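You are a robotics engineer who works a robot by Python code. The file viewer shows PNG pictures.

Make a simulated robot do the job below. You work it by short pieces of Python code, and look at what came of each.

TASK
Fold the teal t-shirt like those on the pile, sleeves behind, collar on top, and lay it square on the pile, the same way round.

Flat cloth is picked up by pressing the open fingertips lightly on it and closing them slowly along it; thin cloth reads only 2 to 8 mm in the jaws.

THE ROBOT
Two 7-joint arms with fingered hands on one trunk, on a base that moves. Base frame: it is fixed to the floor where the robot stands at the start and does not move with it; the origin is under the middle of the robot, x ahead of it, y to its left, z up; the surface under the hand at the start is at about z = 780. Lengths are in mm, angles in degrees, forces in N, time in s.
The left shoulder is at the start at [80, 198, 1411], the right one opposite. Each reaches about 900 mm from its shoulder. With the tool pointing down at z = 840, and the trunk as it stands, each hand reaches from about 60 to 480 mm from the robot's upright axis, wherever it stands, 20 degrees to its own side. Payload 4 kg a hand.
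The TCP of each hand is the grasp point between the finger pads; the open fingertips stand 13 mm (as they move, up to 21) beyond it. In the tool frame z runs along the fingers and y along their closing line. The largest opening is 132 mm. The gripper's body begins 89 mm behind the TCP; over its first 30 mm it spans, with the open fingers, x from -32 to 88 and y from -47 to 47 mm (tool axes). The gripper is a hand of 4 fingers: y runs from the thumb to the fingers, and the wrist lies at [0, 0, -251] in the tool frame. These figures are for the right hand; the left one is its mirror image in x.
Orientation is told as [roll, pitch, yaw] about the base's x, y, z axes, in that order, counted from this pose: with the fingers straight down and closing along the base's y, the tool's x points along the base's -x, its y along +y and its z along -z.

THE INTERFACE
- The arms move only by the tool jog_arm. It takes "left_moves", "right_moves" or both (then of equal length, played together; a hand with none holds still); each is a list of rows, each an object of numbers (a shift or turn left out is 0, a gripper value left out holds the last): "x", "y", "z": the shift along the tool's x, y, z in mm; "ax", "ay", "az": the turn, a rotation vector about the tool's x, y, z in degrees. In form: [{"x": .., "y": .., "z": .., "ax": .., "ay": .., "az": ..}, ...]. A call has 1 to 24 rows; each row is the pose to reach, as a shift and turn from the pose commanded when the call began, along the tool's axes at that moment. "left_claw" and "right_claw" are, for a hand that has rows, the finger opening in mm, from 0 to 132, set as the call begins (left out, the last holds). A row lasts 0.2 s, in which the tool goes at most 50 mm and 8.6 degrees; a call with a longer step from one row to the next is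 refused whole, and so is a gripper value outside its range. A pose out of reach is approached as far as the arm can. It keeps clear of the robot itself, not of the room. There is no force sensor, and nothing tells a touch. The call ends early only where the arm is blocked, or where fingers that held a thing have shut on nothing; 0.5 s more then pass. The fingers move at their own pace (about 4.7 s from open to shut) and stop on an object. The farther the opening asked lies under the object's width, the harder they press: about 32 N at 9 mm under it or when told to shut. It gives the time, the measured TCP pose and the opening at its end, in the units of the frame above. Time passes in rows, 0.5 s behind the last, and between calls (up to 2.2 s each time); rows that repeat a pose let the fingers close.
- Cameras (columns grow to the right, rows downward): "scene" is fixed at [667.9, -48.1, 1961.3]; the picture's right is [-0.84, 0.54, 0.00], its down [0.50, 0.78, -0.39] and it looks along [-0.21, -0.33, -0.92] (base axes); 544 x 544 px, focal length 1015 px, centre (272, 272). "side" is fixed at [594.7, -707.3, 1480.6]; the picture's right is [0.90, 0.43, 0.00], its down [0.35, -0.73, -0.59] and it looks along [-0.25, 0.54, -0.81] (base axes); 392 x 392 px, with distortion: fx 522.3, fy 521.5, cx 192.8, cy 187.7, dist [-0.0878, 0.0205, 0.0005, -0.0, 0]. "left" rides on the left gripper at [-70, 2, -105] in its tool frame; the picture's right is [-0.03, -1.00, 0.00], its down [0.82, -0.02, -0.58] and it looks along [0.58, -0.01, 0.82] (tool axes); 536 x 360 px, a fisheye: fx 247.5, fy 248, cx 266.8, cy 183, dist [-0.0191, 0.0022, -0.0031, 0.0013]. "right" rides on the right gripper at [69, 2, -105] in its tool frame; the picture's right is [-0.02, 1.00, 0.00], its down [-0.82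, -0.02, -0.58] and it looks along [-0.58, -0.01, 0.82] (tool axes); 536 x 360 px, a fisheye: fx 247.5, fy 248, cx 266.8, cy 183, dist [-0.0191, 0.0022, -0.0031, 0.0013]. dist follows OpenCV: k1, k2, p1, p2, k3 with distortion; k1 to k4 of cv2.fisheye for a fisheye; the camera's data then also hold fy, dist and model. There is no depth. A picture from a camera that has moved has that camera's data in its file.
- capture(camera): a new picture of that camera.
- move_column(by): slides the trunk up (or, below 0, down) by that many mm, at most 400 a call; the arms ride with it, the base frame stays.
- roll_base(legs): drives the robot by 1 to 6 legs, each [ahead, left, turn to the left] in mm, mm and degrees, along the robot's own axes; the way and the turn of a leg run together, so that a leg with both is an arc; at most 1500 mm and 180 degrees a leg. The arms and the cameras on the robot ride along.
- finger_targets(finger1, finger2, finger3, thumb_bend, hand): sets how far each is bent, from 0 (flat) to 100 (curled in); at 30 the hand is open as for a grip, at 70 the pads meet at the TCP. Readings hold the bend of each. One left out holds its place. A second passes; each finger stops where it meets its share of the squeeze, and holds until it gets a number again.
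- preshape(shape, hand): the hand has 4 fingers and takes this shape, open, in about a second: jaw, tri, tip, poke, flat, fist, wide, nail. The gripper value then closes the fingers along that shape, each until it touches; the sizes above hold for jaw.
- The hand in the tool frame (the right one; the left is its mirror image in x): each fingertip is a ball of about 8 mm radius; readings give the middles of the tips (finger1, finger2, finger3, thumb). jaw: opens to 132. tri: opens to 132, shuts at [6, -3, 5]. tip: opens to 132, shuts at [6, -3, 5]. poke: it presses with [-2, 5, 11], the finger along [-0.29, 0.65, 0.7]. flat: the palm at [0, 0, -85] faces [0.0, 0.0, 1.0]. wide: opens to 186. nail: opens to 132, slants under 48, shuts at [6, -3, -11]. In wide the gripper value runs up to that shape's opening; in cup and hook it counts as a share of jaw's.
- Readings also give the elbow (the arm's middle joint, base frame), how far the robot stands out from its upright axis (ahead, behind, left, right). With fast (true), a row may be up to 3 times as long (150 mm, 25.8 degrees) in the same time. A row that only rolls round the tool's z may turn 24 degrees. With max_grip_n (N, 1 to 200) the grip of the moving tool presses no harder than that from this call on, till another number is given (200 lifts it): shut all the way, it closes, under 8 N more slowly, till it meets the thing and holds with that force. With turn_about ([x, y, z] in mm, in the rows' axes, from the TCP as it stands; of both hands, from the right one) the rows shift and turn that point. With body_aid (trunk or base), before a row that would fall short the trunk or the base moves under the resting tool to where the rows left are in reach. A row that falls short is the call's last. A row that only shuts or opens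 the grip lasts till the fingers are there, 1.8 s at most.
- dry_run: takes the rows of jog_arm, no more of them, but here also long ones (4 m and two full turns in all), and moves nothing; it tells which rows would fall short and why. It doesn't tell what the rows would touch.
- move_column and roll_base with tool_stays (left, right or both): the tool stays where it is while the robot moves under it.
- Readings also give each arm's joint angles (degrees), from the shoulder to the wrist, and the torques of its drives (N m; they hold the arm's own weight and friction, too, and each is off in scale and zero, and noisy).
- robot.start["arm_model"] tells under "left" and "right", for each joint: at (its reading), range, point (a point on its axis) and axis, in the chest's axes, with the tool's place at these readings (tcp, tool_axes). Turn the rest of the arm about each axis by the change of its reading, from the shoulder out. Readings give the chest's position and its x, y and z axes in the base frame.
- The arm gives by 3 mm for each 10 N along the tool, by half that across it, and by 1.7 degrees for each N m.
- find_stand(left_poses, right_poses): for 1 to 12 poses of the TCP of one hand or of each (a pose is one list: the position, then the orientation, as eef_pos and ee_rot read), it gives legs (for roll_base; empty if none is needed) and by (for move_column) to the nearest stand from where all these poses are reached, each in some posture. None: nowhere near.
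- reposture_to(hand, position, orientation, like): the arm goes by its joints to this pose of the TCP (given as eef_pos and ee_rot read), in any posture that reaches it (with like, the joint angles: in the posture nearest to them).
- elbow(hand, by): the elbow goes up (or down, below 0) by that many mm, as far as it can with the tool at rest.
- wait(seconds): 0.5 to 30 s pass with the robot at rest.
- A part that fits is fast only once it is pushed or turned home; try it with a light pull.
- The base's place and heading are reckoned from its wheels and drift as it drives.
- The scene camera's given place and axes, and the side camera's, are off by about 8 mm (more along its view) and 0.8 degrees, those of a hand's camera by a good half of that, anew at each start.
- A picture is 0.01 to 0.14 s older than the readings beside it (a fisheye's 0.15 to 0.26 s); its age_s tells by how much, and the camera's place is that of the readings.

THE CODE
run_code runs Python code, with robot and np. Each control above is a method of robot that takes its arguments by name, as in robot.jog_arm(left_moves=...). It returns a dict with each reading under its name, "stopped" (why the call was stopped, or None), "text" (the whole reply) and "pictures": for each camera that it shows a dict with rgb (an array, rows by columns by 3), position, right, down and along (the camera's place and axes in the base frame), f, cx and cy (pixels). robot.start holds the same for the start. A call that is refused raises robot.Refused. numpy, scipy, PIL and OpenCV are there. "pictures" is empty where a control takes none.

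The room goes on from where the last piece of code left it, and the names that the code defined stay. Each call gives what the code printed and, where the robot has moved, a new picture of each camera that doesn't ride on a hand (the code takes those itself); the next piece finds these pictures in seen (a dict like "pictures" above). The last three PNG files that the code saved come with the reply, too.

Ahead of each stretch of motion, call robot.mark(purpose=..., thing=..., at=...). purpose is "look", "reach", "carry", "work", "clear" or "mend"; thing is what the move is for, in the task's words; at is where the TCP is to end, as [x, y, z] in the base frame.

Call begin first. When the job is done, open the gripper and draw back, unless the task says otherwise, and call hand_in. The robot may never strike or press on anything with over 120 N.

Request:
begin()

```text
The code runs in /workdir/runs/start0.
t: 0.0
left_eef_pos: [500.0, -67.8, 979.4]
left_ee_rot: [-0.2, 0.0, 0.1]
left_finger_gap: 132.0
left_shape: jaw
left_bend: [30.0, 30.0, 30.0, 30.0]
left_fingertips: [[-18.3, 74.4, 5.7], [17.8, 73.8, 5.4], [17.6, -74.1, 4.6], [-18.9, -73.9, 4.9]]
left_joint angles: [-32.2, 14.8, 34.6, 59.7, 126.4, 139.8, -111.4]
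left_joint torques: [0.35, 14.38, 13.38, 6.62, -0.04, 0.07, -0.05]
left_elbow: [244.0, 94.0, 1166.0]
right_eef_pos: [287.8, -422.1, 979.4]
right_ee_rot: [0.0, -0.1, -0.2]
right_finger_gap: 132.0
right_shape: jaw
right_bend: [30.0, 30.0, 30.0, 30.0]
right_fingertips: [[18.3, 73.8, 5.6], [-17.9, 74.5, 4.9], [-17.5, -73.8, 5.5], [17.6, -74.3, 5.1]]
right_joint angles: [47.4, -40.5, 70.4, 81.3, 123.0, 144.1, -14.2]
right_joint torques: [2.32, 5.14, 10.4, 6.91, 0.0, -0.04, -0.05]
right_elbow: [84.0, -202.0, 1155.0]
trunk travel left (down, up): [-820.0, 20.0]
robot x, y, heading: [3.2, 0.8, -0.0]
stands out: [600.0, 280.0, 290.0, 500.0]
chest position: [2.3, -1.6, 1410.7]
chest axes: [[1.0, 0.0, -0.0016], [0.0, 1.0, 0.0011], [0.0016, -0.0011, 1.0]]
at 0 s; pictures: scene, side
```

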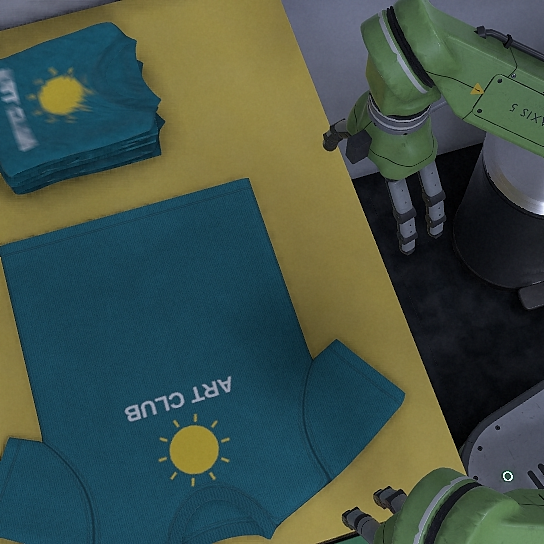

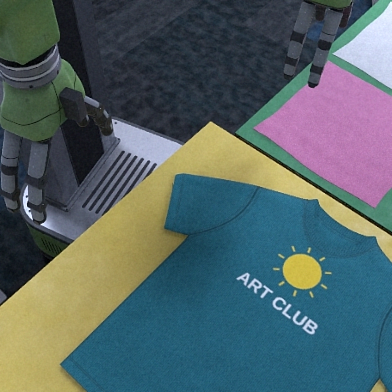

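```python
import numpy as np, cv2, json
from PIL import Image
print(robot.start.keys())
for k,v in robot.start.items():
    if k not in ('pictures','text'): print(k, v)
pics={}
for c in ['scene','side','left','right']:
    r=robot.capture(camera=c)
    p=r['pictures'][c]; pics[c]=p
    print(c,{k:v for k,v in p.items() if k!='rgb'})
Image.fromarray(pics['scene']['rgb']).resize((1088,1088),Image.LANCZOS).save('scene.png')
Image.fromarray(pics['left']['rgb']).resize((1072,720),Image.LANCZOS).save('left.png')
Image.fromarray(pics['right']['rgb']).resize((1072,720),Image.LANCZOS).save('right.png')
```

```text
dict_keys(['stopped', 'text', 't', 'left_eef_pos', 'left_ee_rot', 'left_finger_gap', 'left_shape', 'left_bend', 'left_fingertips', 'left_joint angles', 'left_joint torques', 'left_elbow', 'right_eef_pos', 'right_ee_rot', 'right_finger_gap', 'right_shape', 'right_bend', 'right_fingertips', 'right_joint angles', 'right_joint torques', 'right_elbow', 'trunk travel left (down, up)', 'robot x, y, heading', 'stands out', 'chest position', 'chest axes', 'pictures', 'arm_model'])
stopped None
t 0.0
left_eef_pos [500.0, -67.8, 979.4]
left_ee_rot [-0.2, 0.0, 0.1]
left_finger_gap 132.0
left_shape jaw
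left_bend [30.0, 30.0, 30.0, 30.0]
left_fingertips [[-18.3, 74.4, 5.7], [17.8, 73.8, 5.4], [17.6, -74.1, 4.6], [-18.9, -73.9, 4.9]]
left_joint angles [-32.2, 14.8, 34.6, 59.7, 126.4, 139.8, -111.4]
left_joint torques [0.35, 14.38, 13.38, 6.62, -0.04, 0.07, -0.05]
left_elbow [244.0, 94.0, 1166.0]
right_eef_pos [287.8, -422.1, 979.4]
right_ee_rot [0.0, -0.1, -0.2]
right_finger_gap 132.0
right_shape jaw
right_bend [30.0, 30.0, 30.0, 30.0]
right_fingertips [[18.3, 73.8, 5.6], [-17.9, 74.5, 4.9], [-17.5, -73.8, 5.5], [17.6, -74.3, 5.1]]
right_joint angles [47.4, -40.5, 70.4, 81.3, 123.0, 144.1, -14.2]
right_joint torques [2.32, 5.14, 10.4, 6.91, 0.0, -0.04, -0.05]
right_elbow [84.0, -202.0, 1155.0]
trunk travel left (down, up) [-820.0, 20.0]
robot x, y, heading [3.2, 0.8, -0.0]
stands out [600.0, 280.0, 290.0, 500.0]
chest position [2.3, -1.6, 1410.7]
chest axes [[1.0, 0.0, -0.0016], [0.0, 1.0, 0.0011], [0.0016, -0.0011, 1.0]]
arm_model {'left': {'at': [-32.2, 14.78, 34.58, 59.66, 126.37, 139.76, -111.43], 'range': [[-107.0, 107.0], [-66.0, 124.0], [-26.0, 95.0], [2.0, 147.0], [-164.0, 164.0], [-164.0, 164.0], [-172.0, 172.0]], 'point': [[77.5, 199.2, 100.1], [77.7, 199.1, 0.0], [114.2, 176.1, -162.3], [242.0, 95.6, -244.0], [330.1, 40.2, -246.1], [496.0, -64.3, -178.1], [496.2, -64.7, -248.1]], 'axis': [[-0.0016, 0.0011, 1.0], [-0.5329, -0.8462, 0.0001], [-0.5329, -0.8462, 0.0001], [-0.5329, -0.8462, 0.0001], [-0.7995, 0.5034, -0.3277], [-0.3195, 0.8081, 0.4948], [-0.0035, 0.0053, 1.0]], 'slides': [False, False, False, False, False, False, False], 'tcp': [496.8, -65.6, -429.4], 'tool_axes': [[-1.0, -0.0017, -0.0034], [-0.0017, 1.0, -0.0053], [0.0035, -0.0053, -1.0]]}, 'right': {'at': [47.36, -40.53, 70.4, 81.26, 122.98, 144.14, -14.25], 'range': [[-107.0, 107.0], [-66.0, 124.0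], [-26.0, 95.0], [2.0, 147.0], [-164.0, 164.0], [-164.0, 164.0], [-172.0, 172.0]], 'point': [[77.5, -195.8, 100.5], [77.7, -195.9, 0.5], [4.0, -115.8, -127.4], [82.0, -200.4, -254.8], [152.5, -277.0, -253.1], [283.5, -419.3, -177.9], [283.8, -419.4, -247.9]], 'axis': [[0.0016, -0.0011, -1.0], [-0.7356, -0.6774, -0.0004], [-0.7356, -0.6774, -0.0004], [-0.7356, -0.6774, -0.0004], [0.6313, -0.6858, 0.3621], [0.8409, -0.217, -0.4958], [0.0046, -0.0025, -1.0]], 'slides': [False, False, False, False, False, False, False], 'tcp': [284.6, -419.9, -429.3], 'tool_axes': [[-1.0, 0.0031, -0.0046], [0.0031, 1.0, -0.0025], [0.0046, -0.0025, -1.0]]}}
scene {'position': array([ 667.9,  -48.1, 1961.3]), 'right': array([-0.8422,  0.5392,  0.    ]), 'down': array([ 0.4973,  0.7768, -0.3863]), 'along': array([-0.2083, -0.3253, -0.9224]), 'f': 1015.1, 'cx': 272.0, 'cy': 272.0, 'age_s': 0.089}
side {'position': array([ 594.7, -707.3, 1480.6]), 'right': array([0.9033, 0.429 , 0.    ]), 'down': array([ 0.3455, -0.7276, -0.5927]), 'along': array([-0.2543,  0.5354, -0.8054]), 'f': 522.3, 'cx': 192.8, 'cy': 187.7, 'fy': 521.5, 'dist': array([-0.0878,  0.0205,  0.0005, -0.    ,  0.    ]), 'model': 'radial', 'age_s': 0.066}
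left {'position': array([ 569.9,  -64.8, 1084.4]), 'right': array([ 0.0258, -0.9996,  0.0028]), 'down': array([-0.8166, -0.0193,  0.5768]), 'along': array([-0.5766, -0.0172, -0.8169]), 'f': 247.5, 'cx': 266.8, 'cy': 183.0, 'fy': 248.0, 'dist': array([-0.0191,  0.0022, -0.0031,  0.0013]), 'model': 'fisheye', 'age_s': 0.158}
right {'position': array([ 218.1, -420.6, 1084.9]), 'right': array([ 2.960e-02,  9.996e-01, -2.000e-04]), 'down': array([ 0.8148, -0.0241,  0.5793]), 'along': array([ 0.5791, -0.0173, -0.8152]), 'f': 247.5, 'cx': 266.8, 'cy': 183.0, 'fy': 248.0, 'dist': array([-0.0191,  0.0022, -0.0031,  0.0013]), 'model': 'fisheye', 'age_s': 0.235}
at 0 s; pictures: scene.png, left.png, right.png
```

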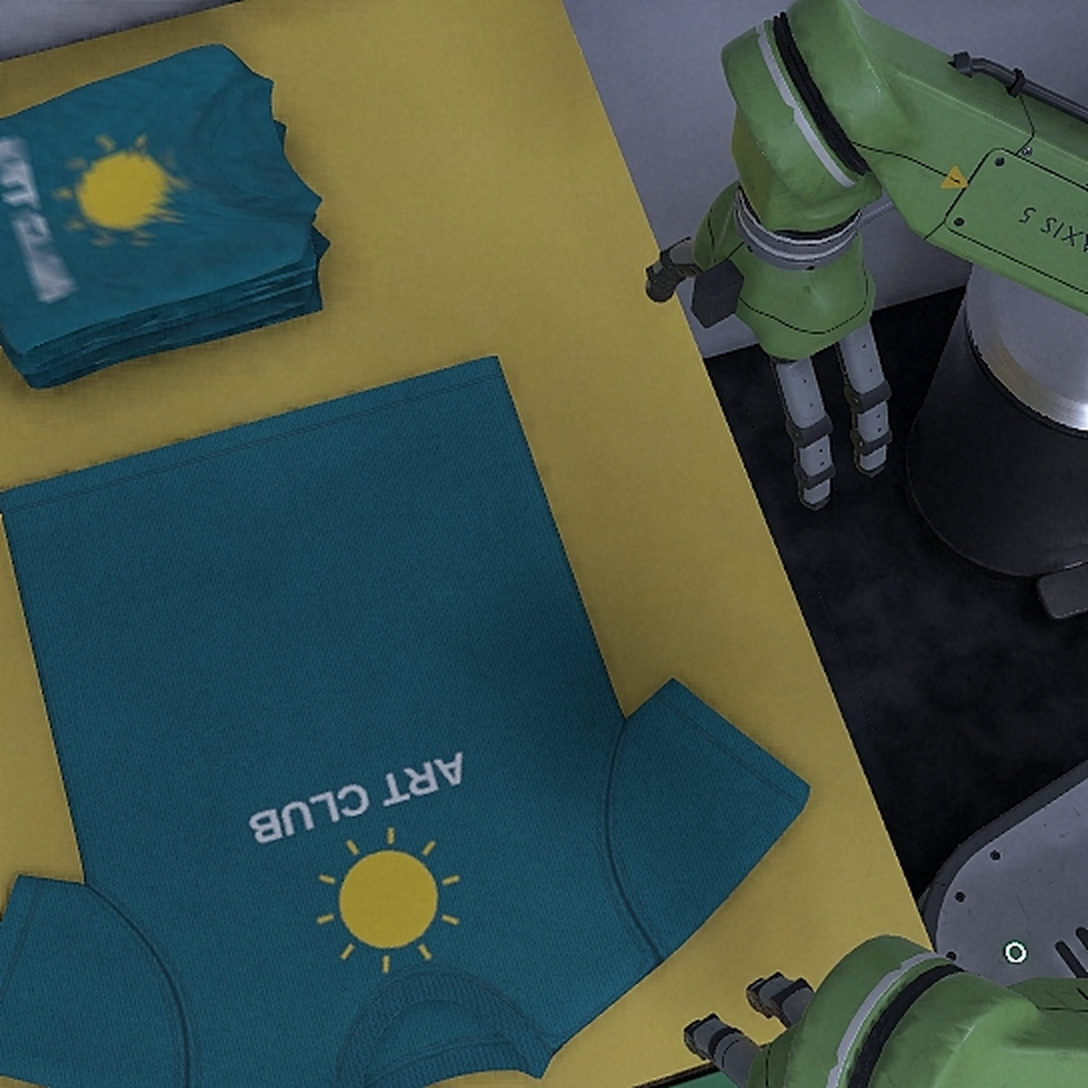

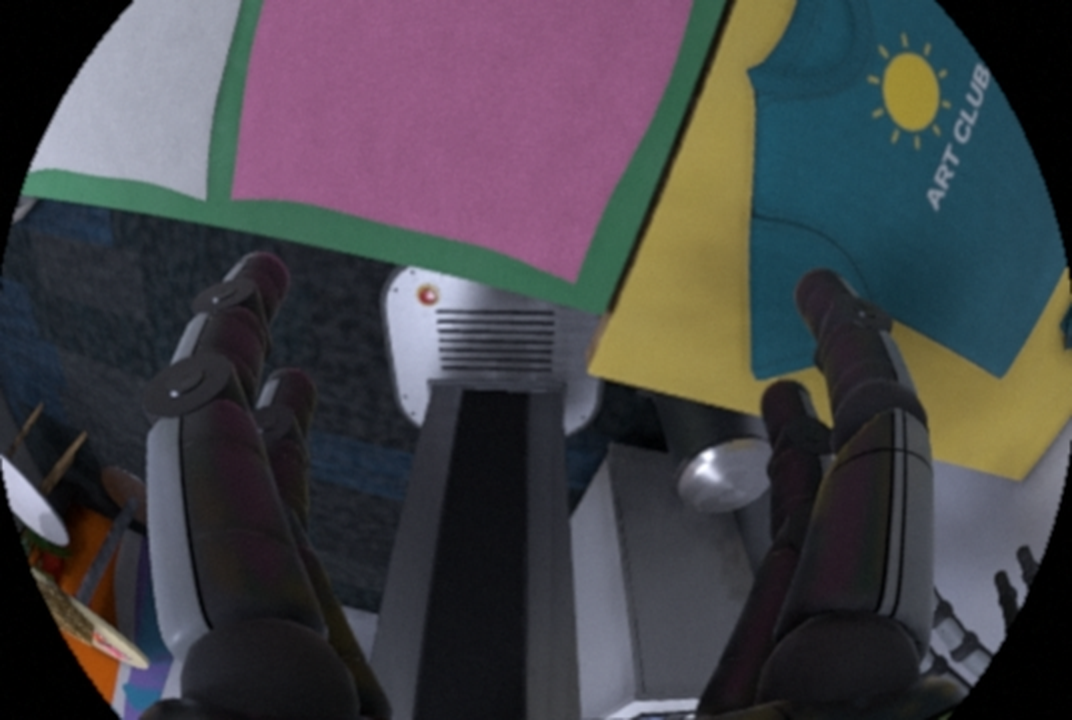

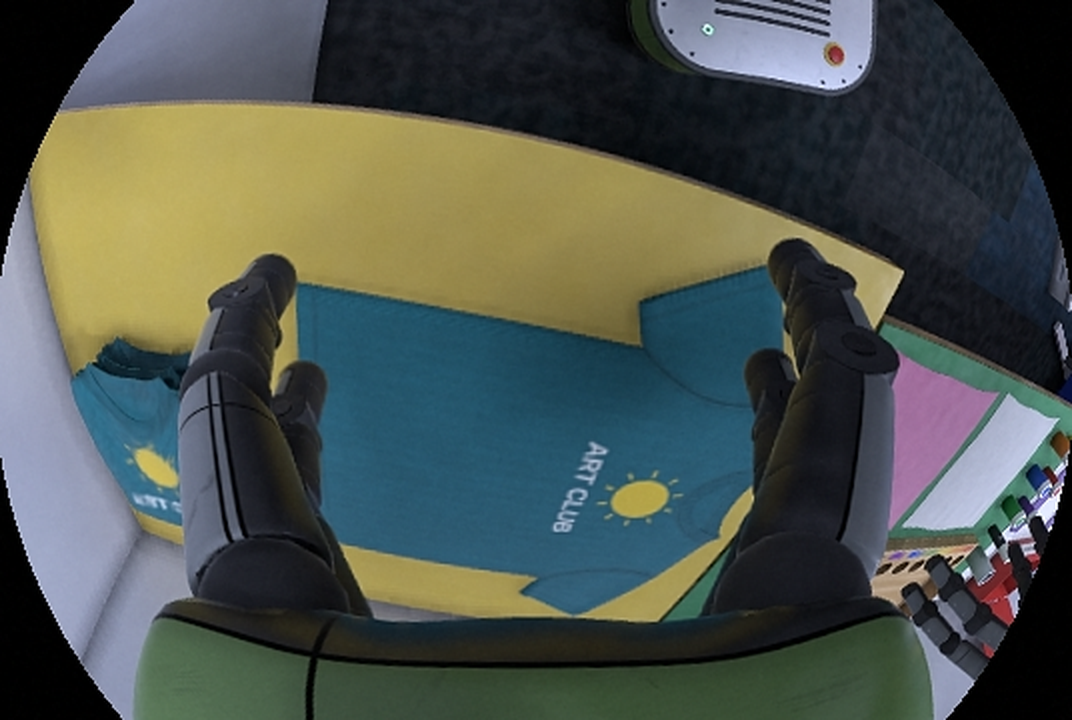

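```python
def proj(p, P):
    P=np.asarray(P,float); d=P-p['position']
    x=d@p['right']; y=d@p['down']; z=d@p['along']
    fy=p.get('fy',p['f'])
    m=p.get('model')
    if m=='fisheye':
        r=np.hypot(x,y); th=np.arctan2(r,z); k=p['dist']
        td=th*(1+k[0]*th**2+k[1]*th**4+k[2]*th**6+k[3]*th**8)
        s=td/np.maximum(r,1e-9); u=x*s; v=y*s
        u=np.where(th>1.35,1e3,u)
    else:
        u=x/z; v=y/z
        if m=='radial':
            k1,k2,p1,p2,k3=p['dist']; r2=u*u+v*v
            c=1+k1*r2+k2*r2**2+k3*r2**3
            u,v=u*c+2*p1*u*v+p2*(r2+2*u*u), v*c+p1*(r2+2*v*v)+2*p2*u*v
    return np.stack([p['f']*u+p['cx'], fy*v+p['cy']],-1)
def ray(p,uv):
    fy=p.get('fy',p['f']); m=p.get('model')
    K=np.array([[p['f'],0,p['cx']],[0,fy,p['cy']],[0,0,1]])
    a=np.array(uv,float).reshape(-1,1,2)
    if m=='fisheye':
        u=(a[0,0,0]-p['cx'])/p['f']; v=(a[0,0,1]-p['cy'])/fy; td=np.hypot(u,v); th=td; k=p['dist']
        for i in range(20): th=td/(1+k[0]*th**2+k[1]*th**4+k[2]*th**6+k[3]*th**8)
        d=np.array([u/td*np.sin(th),v/td*np.sin(th),np.cos(th)])
    elif m=='radial':
        n=cv2.undistortPoints(a,K,np.array(p['dist']))[0,0]; d=np.array([n[0],n[1],1])
    else: d=np.array([(a[0,0,0]-p['cx'])/p['f'],(a[0,0,1]-p['cy'])/fy,1])
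    w=d[0]*p['right']+d[1]*p['down']+d[2]*p['along']
    return w/np.linalg.norm(w)
def hit(p,uv,z=780):
    w=ray(p,uv); return p['position']+w*(z-p['position'][2])/w[2]
def tri(lst):
    A=np.zeros((3,3)); b=np.zeros(3)
    for p,uv in lst:
        w=ray(p,uv); M=np.eye(3)-np.outer(w,w); A+=M; b+=M@p['position']
    X=np.linalg.solve(A,b)
    return X,[float(np.linalg.norm(np.cross(X-p['position'],ray(p,uv)))) for p,uv in lst]
def ortho(p,z=780,xr=(100,1100),yr=(-1150,50),s=1.0,grid=100):
    # picture: up = +x, left = +y
    xs=np.arange(xr[1],xr[0],-1/s); ys=np.arange(yr[1],yr[0],-1/s)
    X,Y=np.meshgrid(xs,ys,indexing='ij')
    uv=proj(p,np.stack([X,Y,np.full_like(X,z)],-1)).astype(np.float32)
    im=cv2.remap(p['rgb'],uv[...,0],uv[...,1],cv2.INTER_CUBIC)
    im=np.clip((im/255.)**0.75*255,0,255).astype(np.uint8).copy()
    if grid:
        ov=im.copy()
        for x in range(int(np.ceil(xr[0]/grid))*grid,xr[1],grid):
            r=int((xr[1]-x)*s); cv2.line(ov,(0,r),(im.shape[1],r),(255,255,255),1); cv2.putText(im,str(x),(2,r-2),0,0.45,(255,60,60),1);cv2.putText(ov,str(x),(2,r-2),0,0.45,(255,60,60),1)
        for y in range(int(np.ceil(yr[0]/grid))*grid,yr[1],grid):
            c=int((yr[1]-y)*s); cv2.line(ov,(c,0),(c,im.shape[0]),(255,255,255),1); cv2.putText(im,str(y),(c+2,14),0,0.45,(255,60,60),1);cv2.putText(ov,str(y),(c+2,14),0,0.45,(255,60,60),1)
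        im=cv2.addWeighted(im,0.7,ov,0.3,0)
    return im
for c in ['scene','side','right']:
    Image.fromarray(ortho(pics[c],xr=(50,1050),yr=(-1200,100),s=0.9)).save(f'o_{c}.png')
```

```text
at 0 s; pictures: o_scene.png, o_side.png, o_right.png
```

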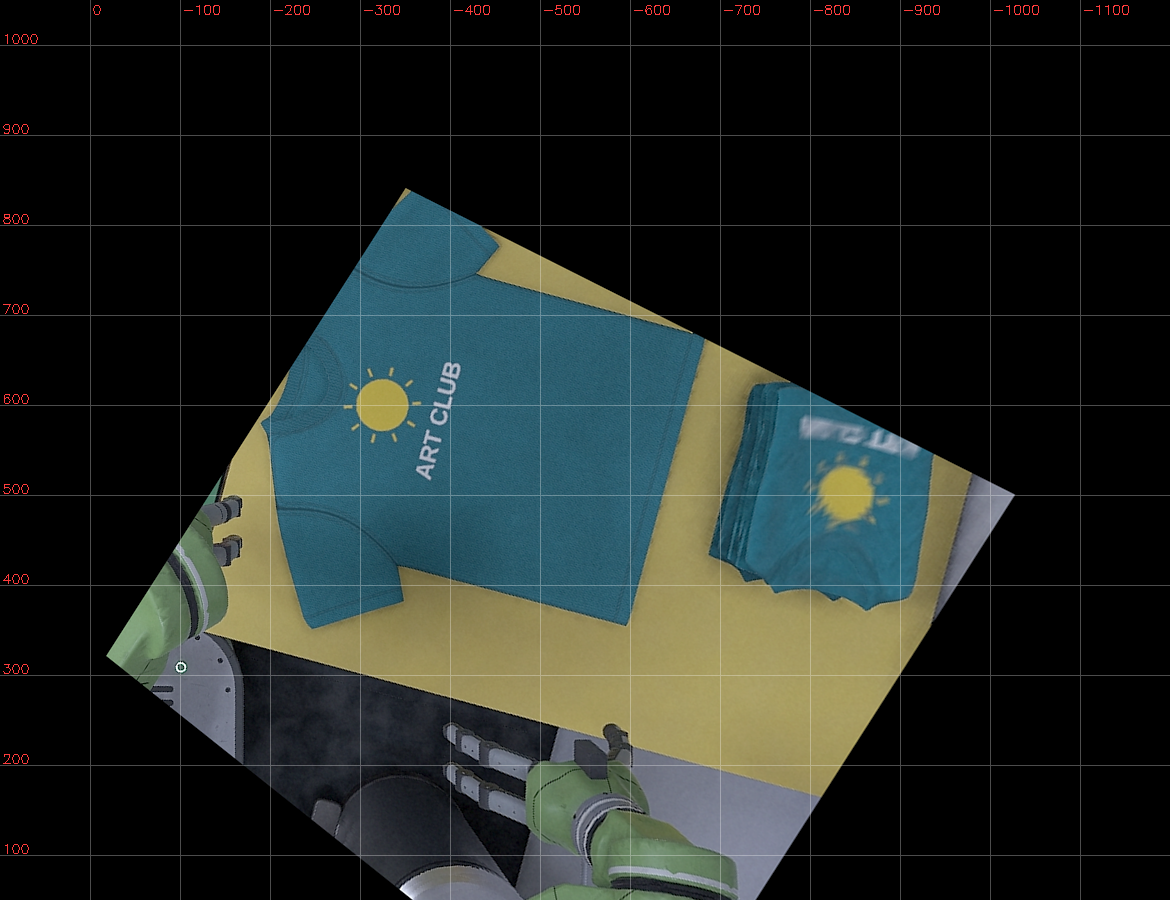

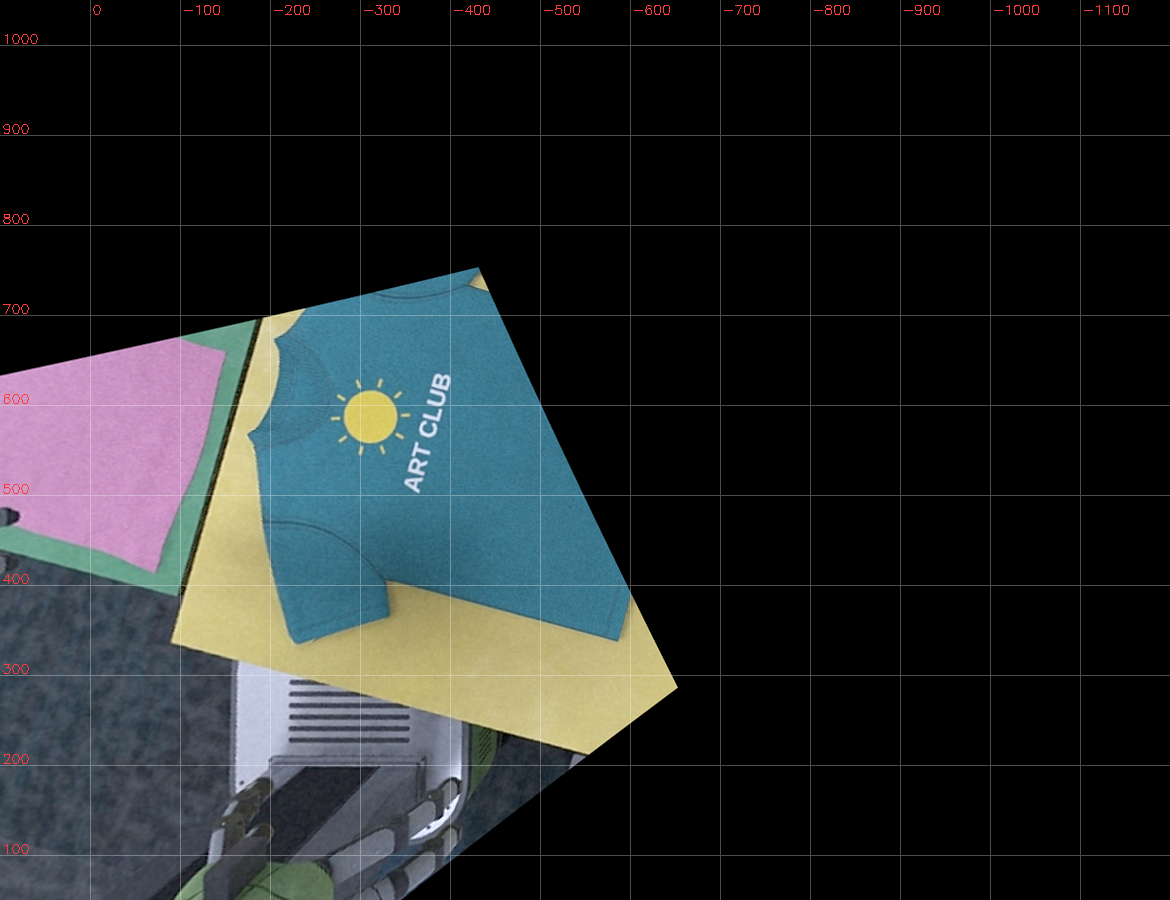

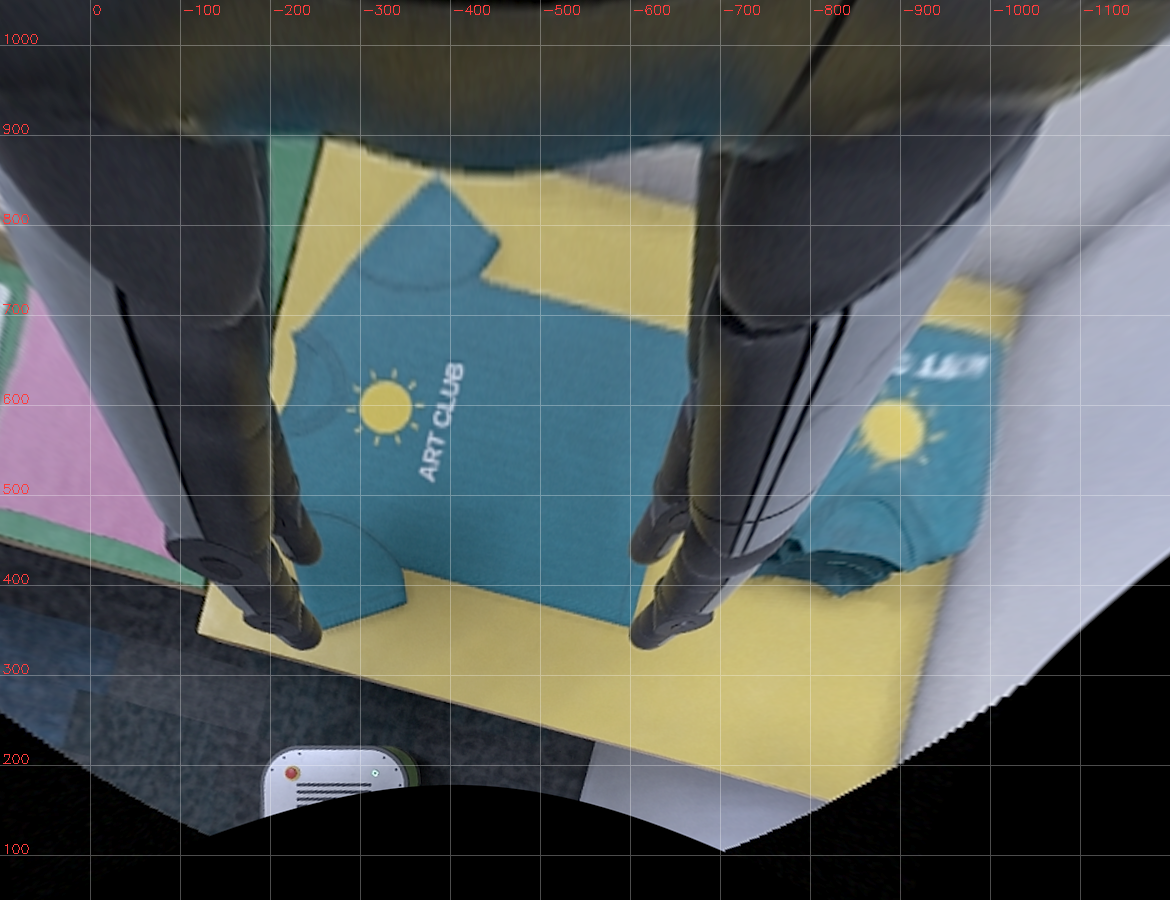

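```python
import time
def crop(p,x0,y0,x1,y1,k,name,g=0.7):
    im=p['rgb'][y0:y1,x0:x1]
    im=np.clip((im/255.)**g*255,0,255).astype(np.uint8)
    im=cv2.resize(im,None,fx=k,fy=k,interpolation=cv2.INTER_CUBIC)
    st=20 if k>=4 else 50
    for x in range((x0//st+1)*st,x1,st):
        c=int((x-x0+0.5)*k); cv2.line(im,(c,0),(c,8),(255,0,0),1); cv2.putText(im,str(x),(c-12,22),0,0.45,(255,40,40),1)
    for y in range((y0//st+1)*st,y1,st):
        r=int((y-y0+0.5)*k); cv2.line(im,(0,r),(8,r),(255,0,0),1); cv2.putText(im,str(y),(10,r+4),0,0.45,(255,40,40),1)
    Image.fromarray(im).save(name)
crop(pics['scene'],0,0,200,210,5,'a.png',0.55)
crop(pics['right'],0,130,140,300,6,'b.png',0.6)
crop(pics['left'],170,110,536,360,3,'c.png',0.55)
print('button',tri([(pics['left'],(213.3,146.8)),(pics['right'],(417.3,26.8))]))
print('led',tri([(pics['scene'],(507.5,475.8)),(pics['right'],(353.3,14.3))]))
print('sun pile',tri([(pics['scene'],(60.5,94.5)),(pics['right'],(76,232.8))]))
print('sun',tri([(pics['scene'],(194,449.5)),(pics['right'],(319.7,249)),(pics['left'],(455.3,45.5))]))
print('sun',tri([(pics['right'],(319.7,249)),(pics['left'],(455.3,45.5))]))
```

```text
button (array([142.24986939, 126.92603933, 240.92061868]), [2.1097456790063776, 2.1097456790063314])
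led (array([ 141.32136897, -125.80032753,  223.21975746]), [1.6891469771998082, 1.6891469771999021])
sun pile (array([ 508.03147248, -808.45917172,  832.84151892]), [3.160496141898651, 3.1604961418985216])
sun (array([ 600.0101368 , -327.37061992,  781.1784502 ]), [3.921734837126509, 3.1971351041291824, 5.256487545867504])
sun (array([ 599.53566335, -329.8361972 ,  781.39029316]), [3.7503810069889028, 3.7503810069888166])
at 0 s; pictures: a.png, b.png, c.png
```

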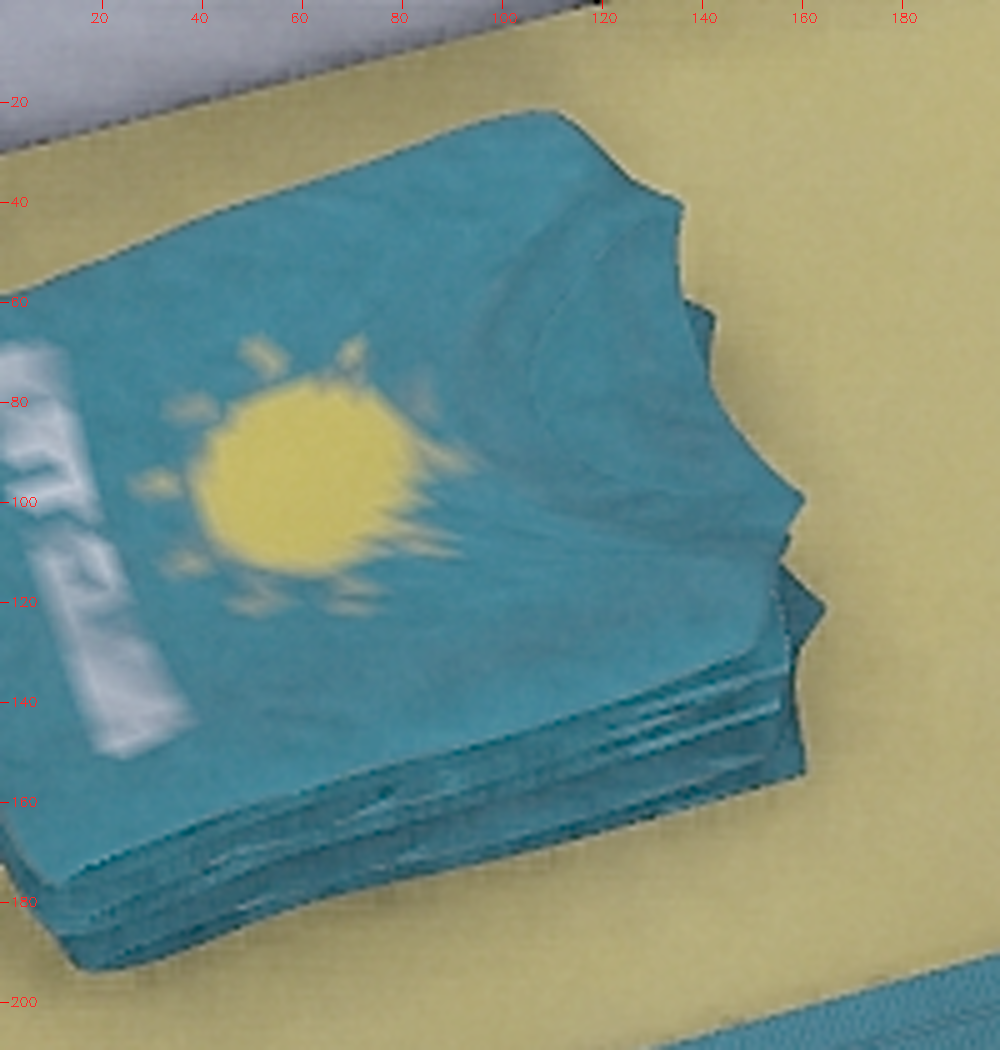

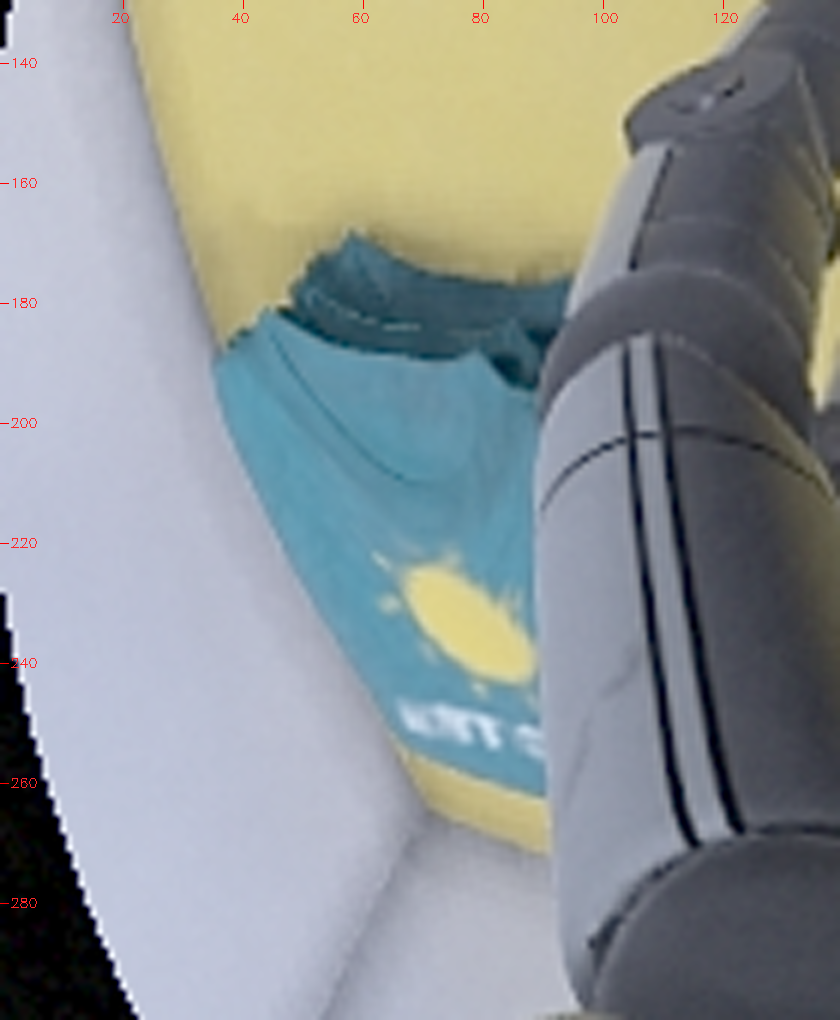

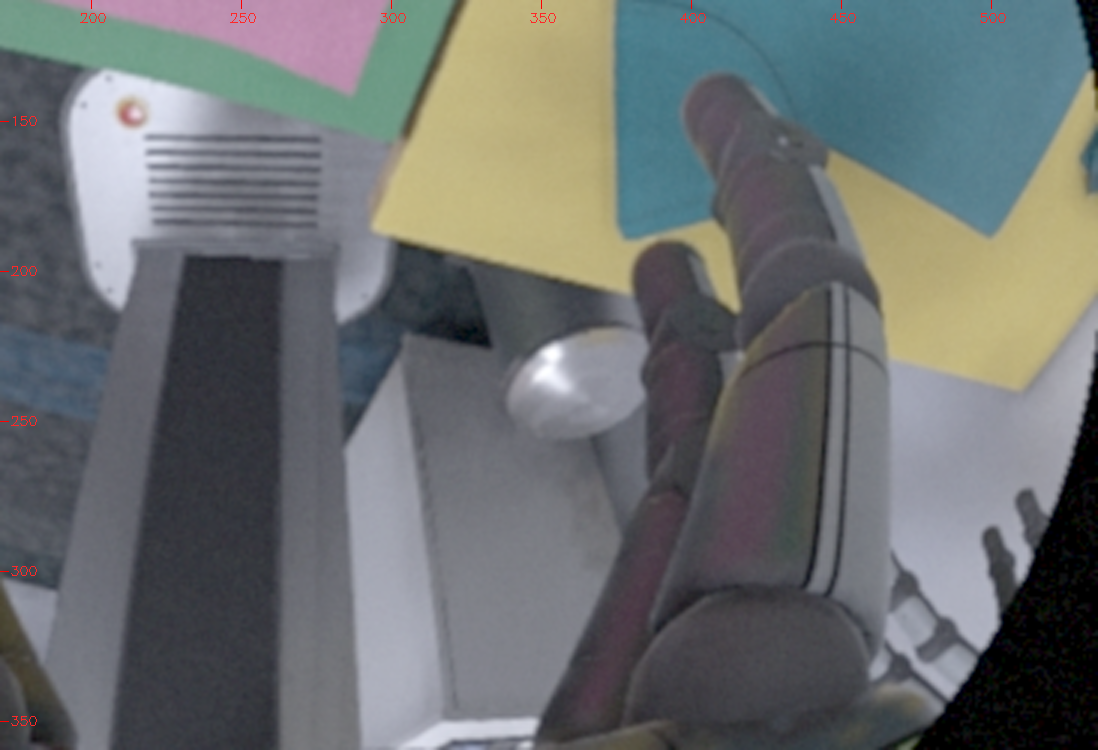

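```python
TH=np.radians(-14.8)
U=np.array([np.cos(TH),np.sin(TH),0]); V=np.array([-np.sin(TH),np.cos(TH),0]); Z=np.array([0,0,1.])
RT=np.stack([U,V,Z],1)
def T2B(p): return np.asarray(p,float)@RT.T
def B2T(p): return np.asarray(p,float)@RT
def orthoT(p,z=781,ur=(330,1000),vr=(-860,20),s=1.2,grid=50,g=0.65):
    us=ur[1]-np.arange(int((ur[1]-ur[0])*s))/s; vs=vr[1]-np.arange(int((vr[1]-vr[0])*s))/s
    X,Y=np.meshgrid(us,vs,indexing='ij')
    uv=proj(p,T2B(np.stack([X,Y,np.full_like(X,z)],-1))).astype(np.float32)
    im=cv2.remap(p['rgb'],uv[...,0],uv[...,1],cv2.INTER_CUBIC)
    im=np.clip((im/255.)**g*255,0,255).astype(np.uint8).copy()
    if grid:
        ov=im.copy()
        for x in range(int(np.ceil(ur[0]/grid))*grid,ur[1],grid):
            r=int(round((ur[1]-x)*s)); cv2.line(ov,(0,r),(im.shape[1],r),(255,255,255),1)
        for y in range(int(np.ceil(vr[0]/grid))*grid,vr[1],grid):
            c=int(round((vr[1]-y)*s)); cv2.line(ov,(c,0),(c,im.shape[0]),(255,255,255),1)
        im=cv2.addWeighted(im,0.8,ov,0.2,0)
        for x in range(int(np.ceil(ur[0]/grid))*grid,ur[1],grid):
            cv2.putText(im,str(x),(2,int((ur[1]-x)*s)-2),0,0.42,(255,60,60),1)
        for y in range(int(np.ceil(vr[0]/grid))*grid,vr[1],grid):
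            cv2.putText(im,str(y),(int((vr[1]-y)*s)+2,14),0,0.42,(255,60,60),1)
    return im
def sv(im,n): Image.fromarray(im).save(n)
sv(orthoT(pics['scene']),'a.png')
sv(orthoT(pics['scene'],z=832,ur=(540,880),vr=(-830,-490),s=2.5),'b.png')
sv(orthoT(pics['scene'],z=0,ur=(-200,700),vr=(-1000,100),s=0.8,grid=100,g=0.45),'c.png')
print(B2T([3.2,0.8,0]))
```

```text
[2.88947824 1.59088514 0.        ]
at 0 s; pictures: a.png, b.png, c.png
```

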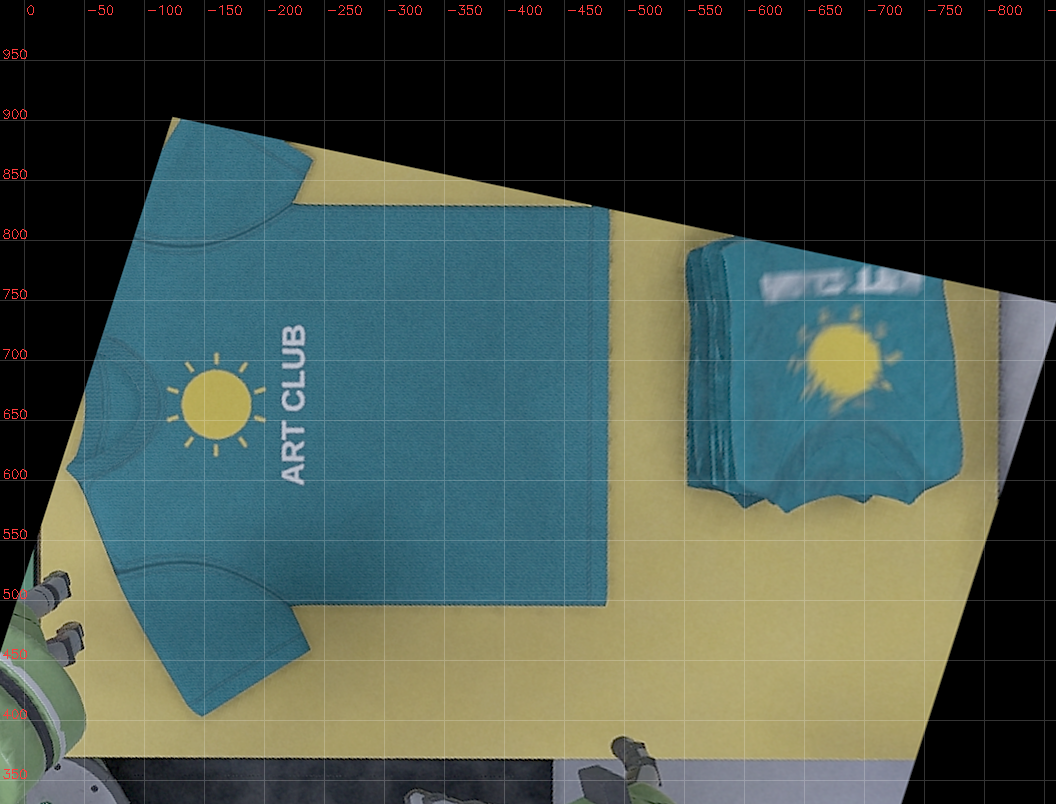

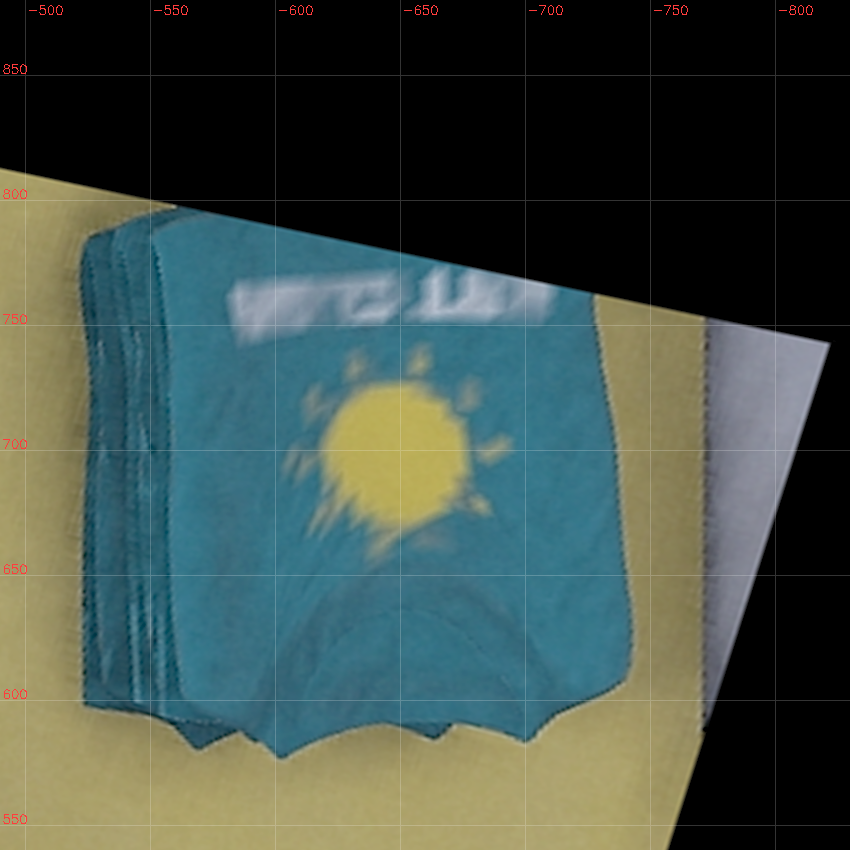

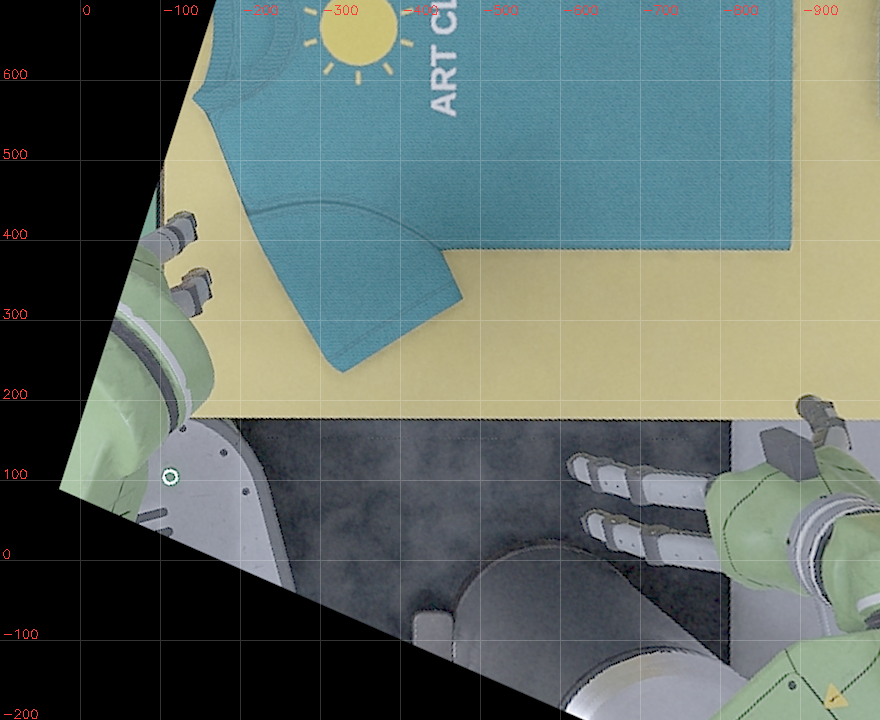

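```python
ims=[ortho(pics[c],z=225,xr=(-400,400),yr=(-400,400),s=0.7) for c in ['left','side','right','scene']]
sv(np.vstack([np.hstack(ims[:2]),np.hstack(ims[2:])]),'a.png')
sv(orthoT(pics['left'],z=0,ur=(-900,400),vr=(-1000,600),s=0.6,grid=100,g=0.45),'b.png')
crop(pics['side'],0,0,392,392,3,'c.png',0.6)
import shutil,os
print(os.cpu_count())
```

```text
2
at 0 s; pictures: a.png, b.png, c.png
```

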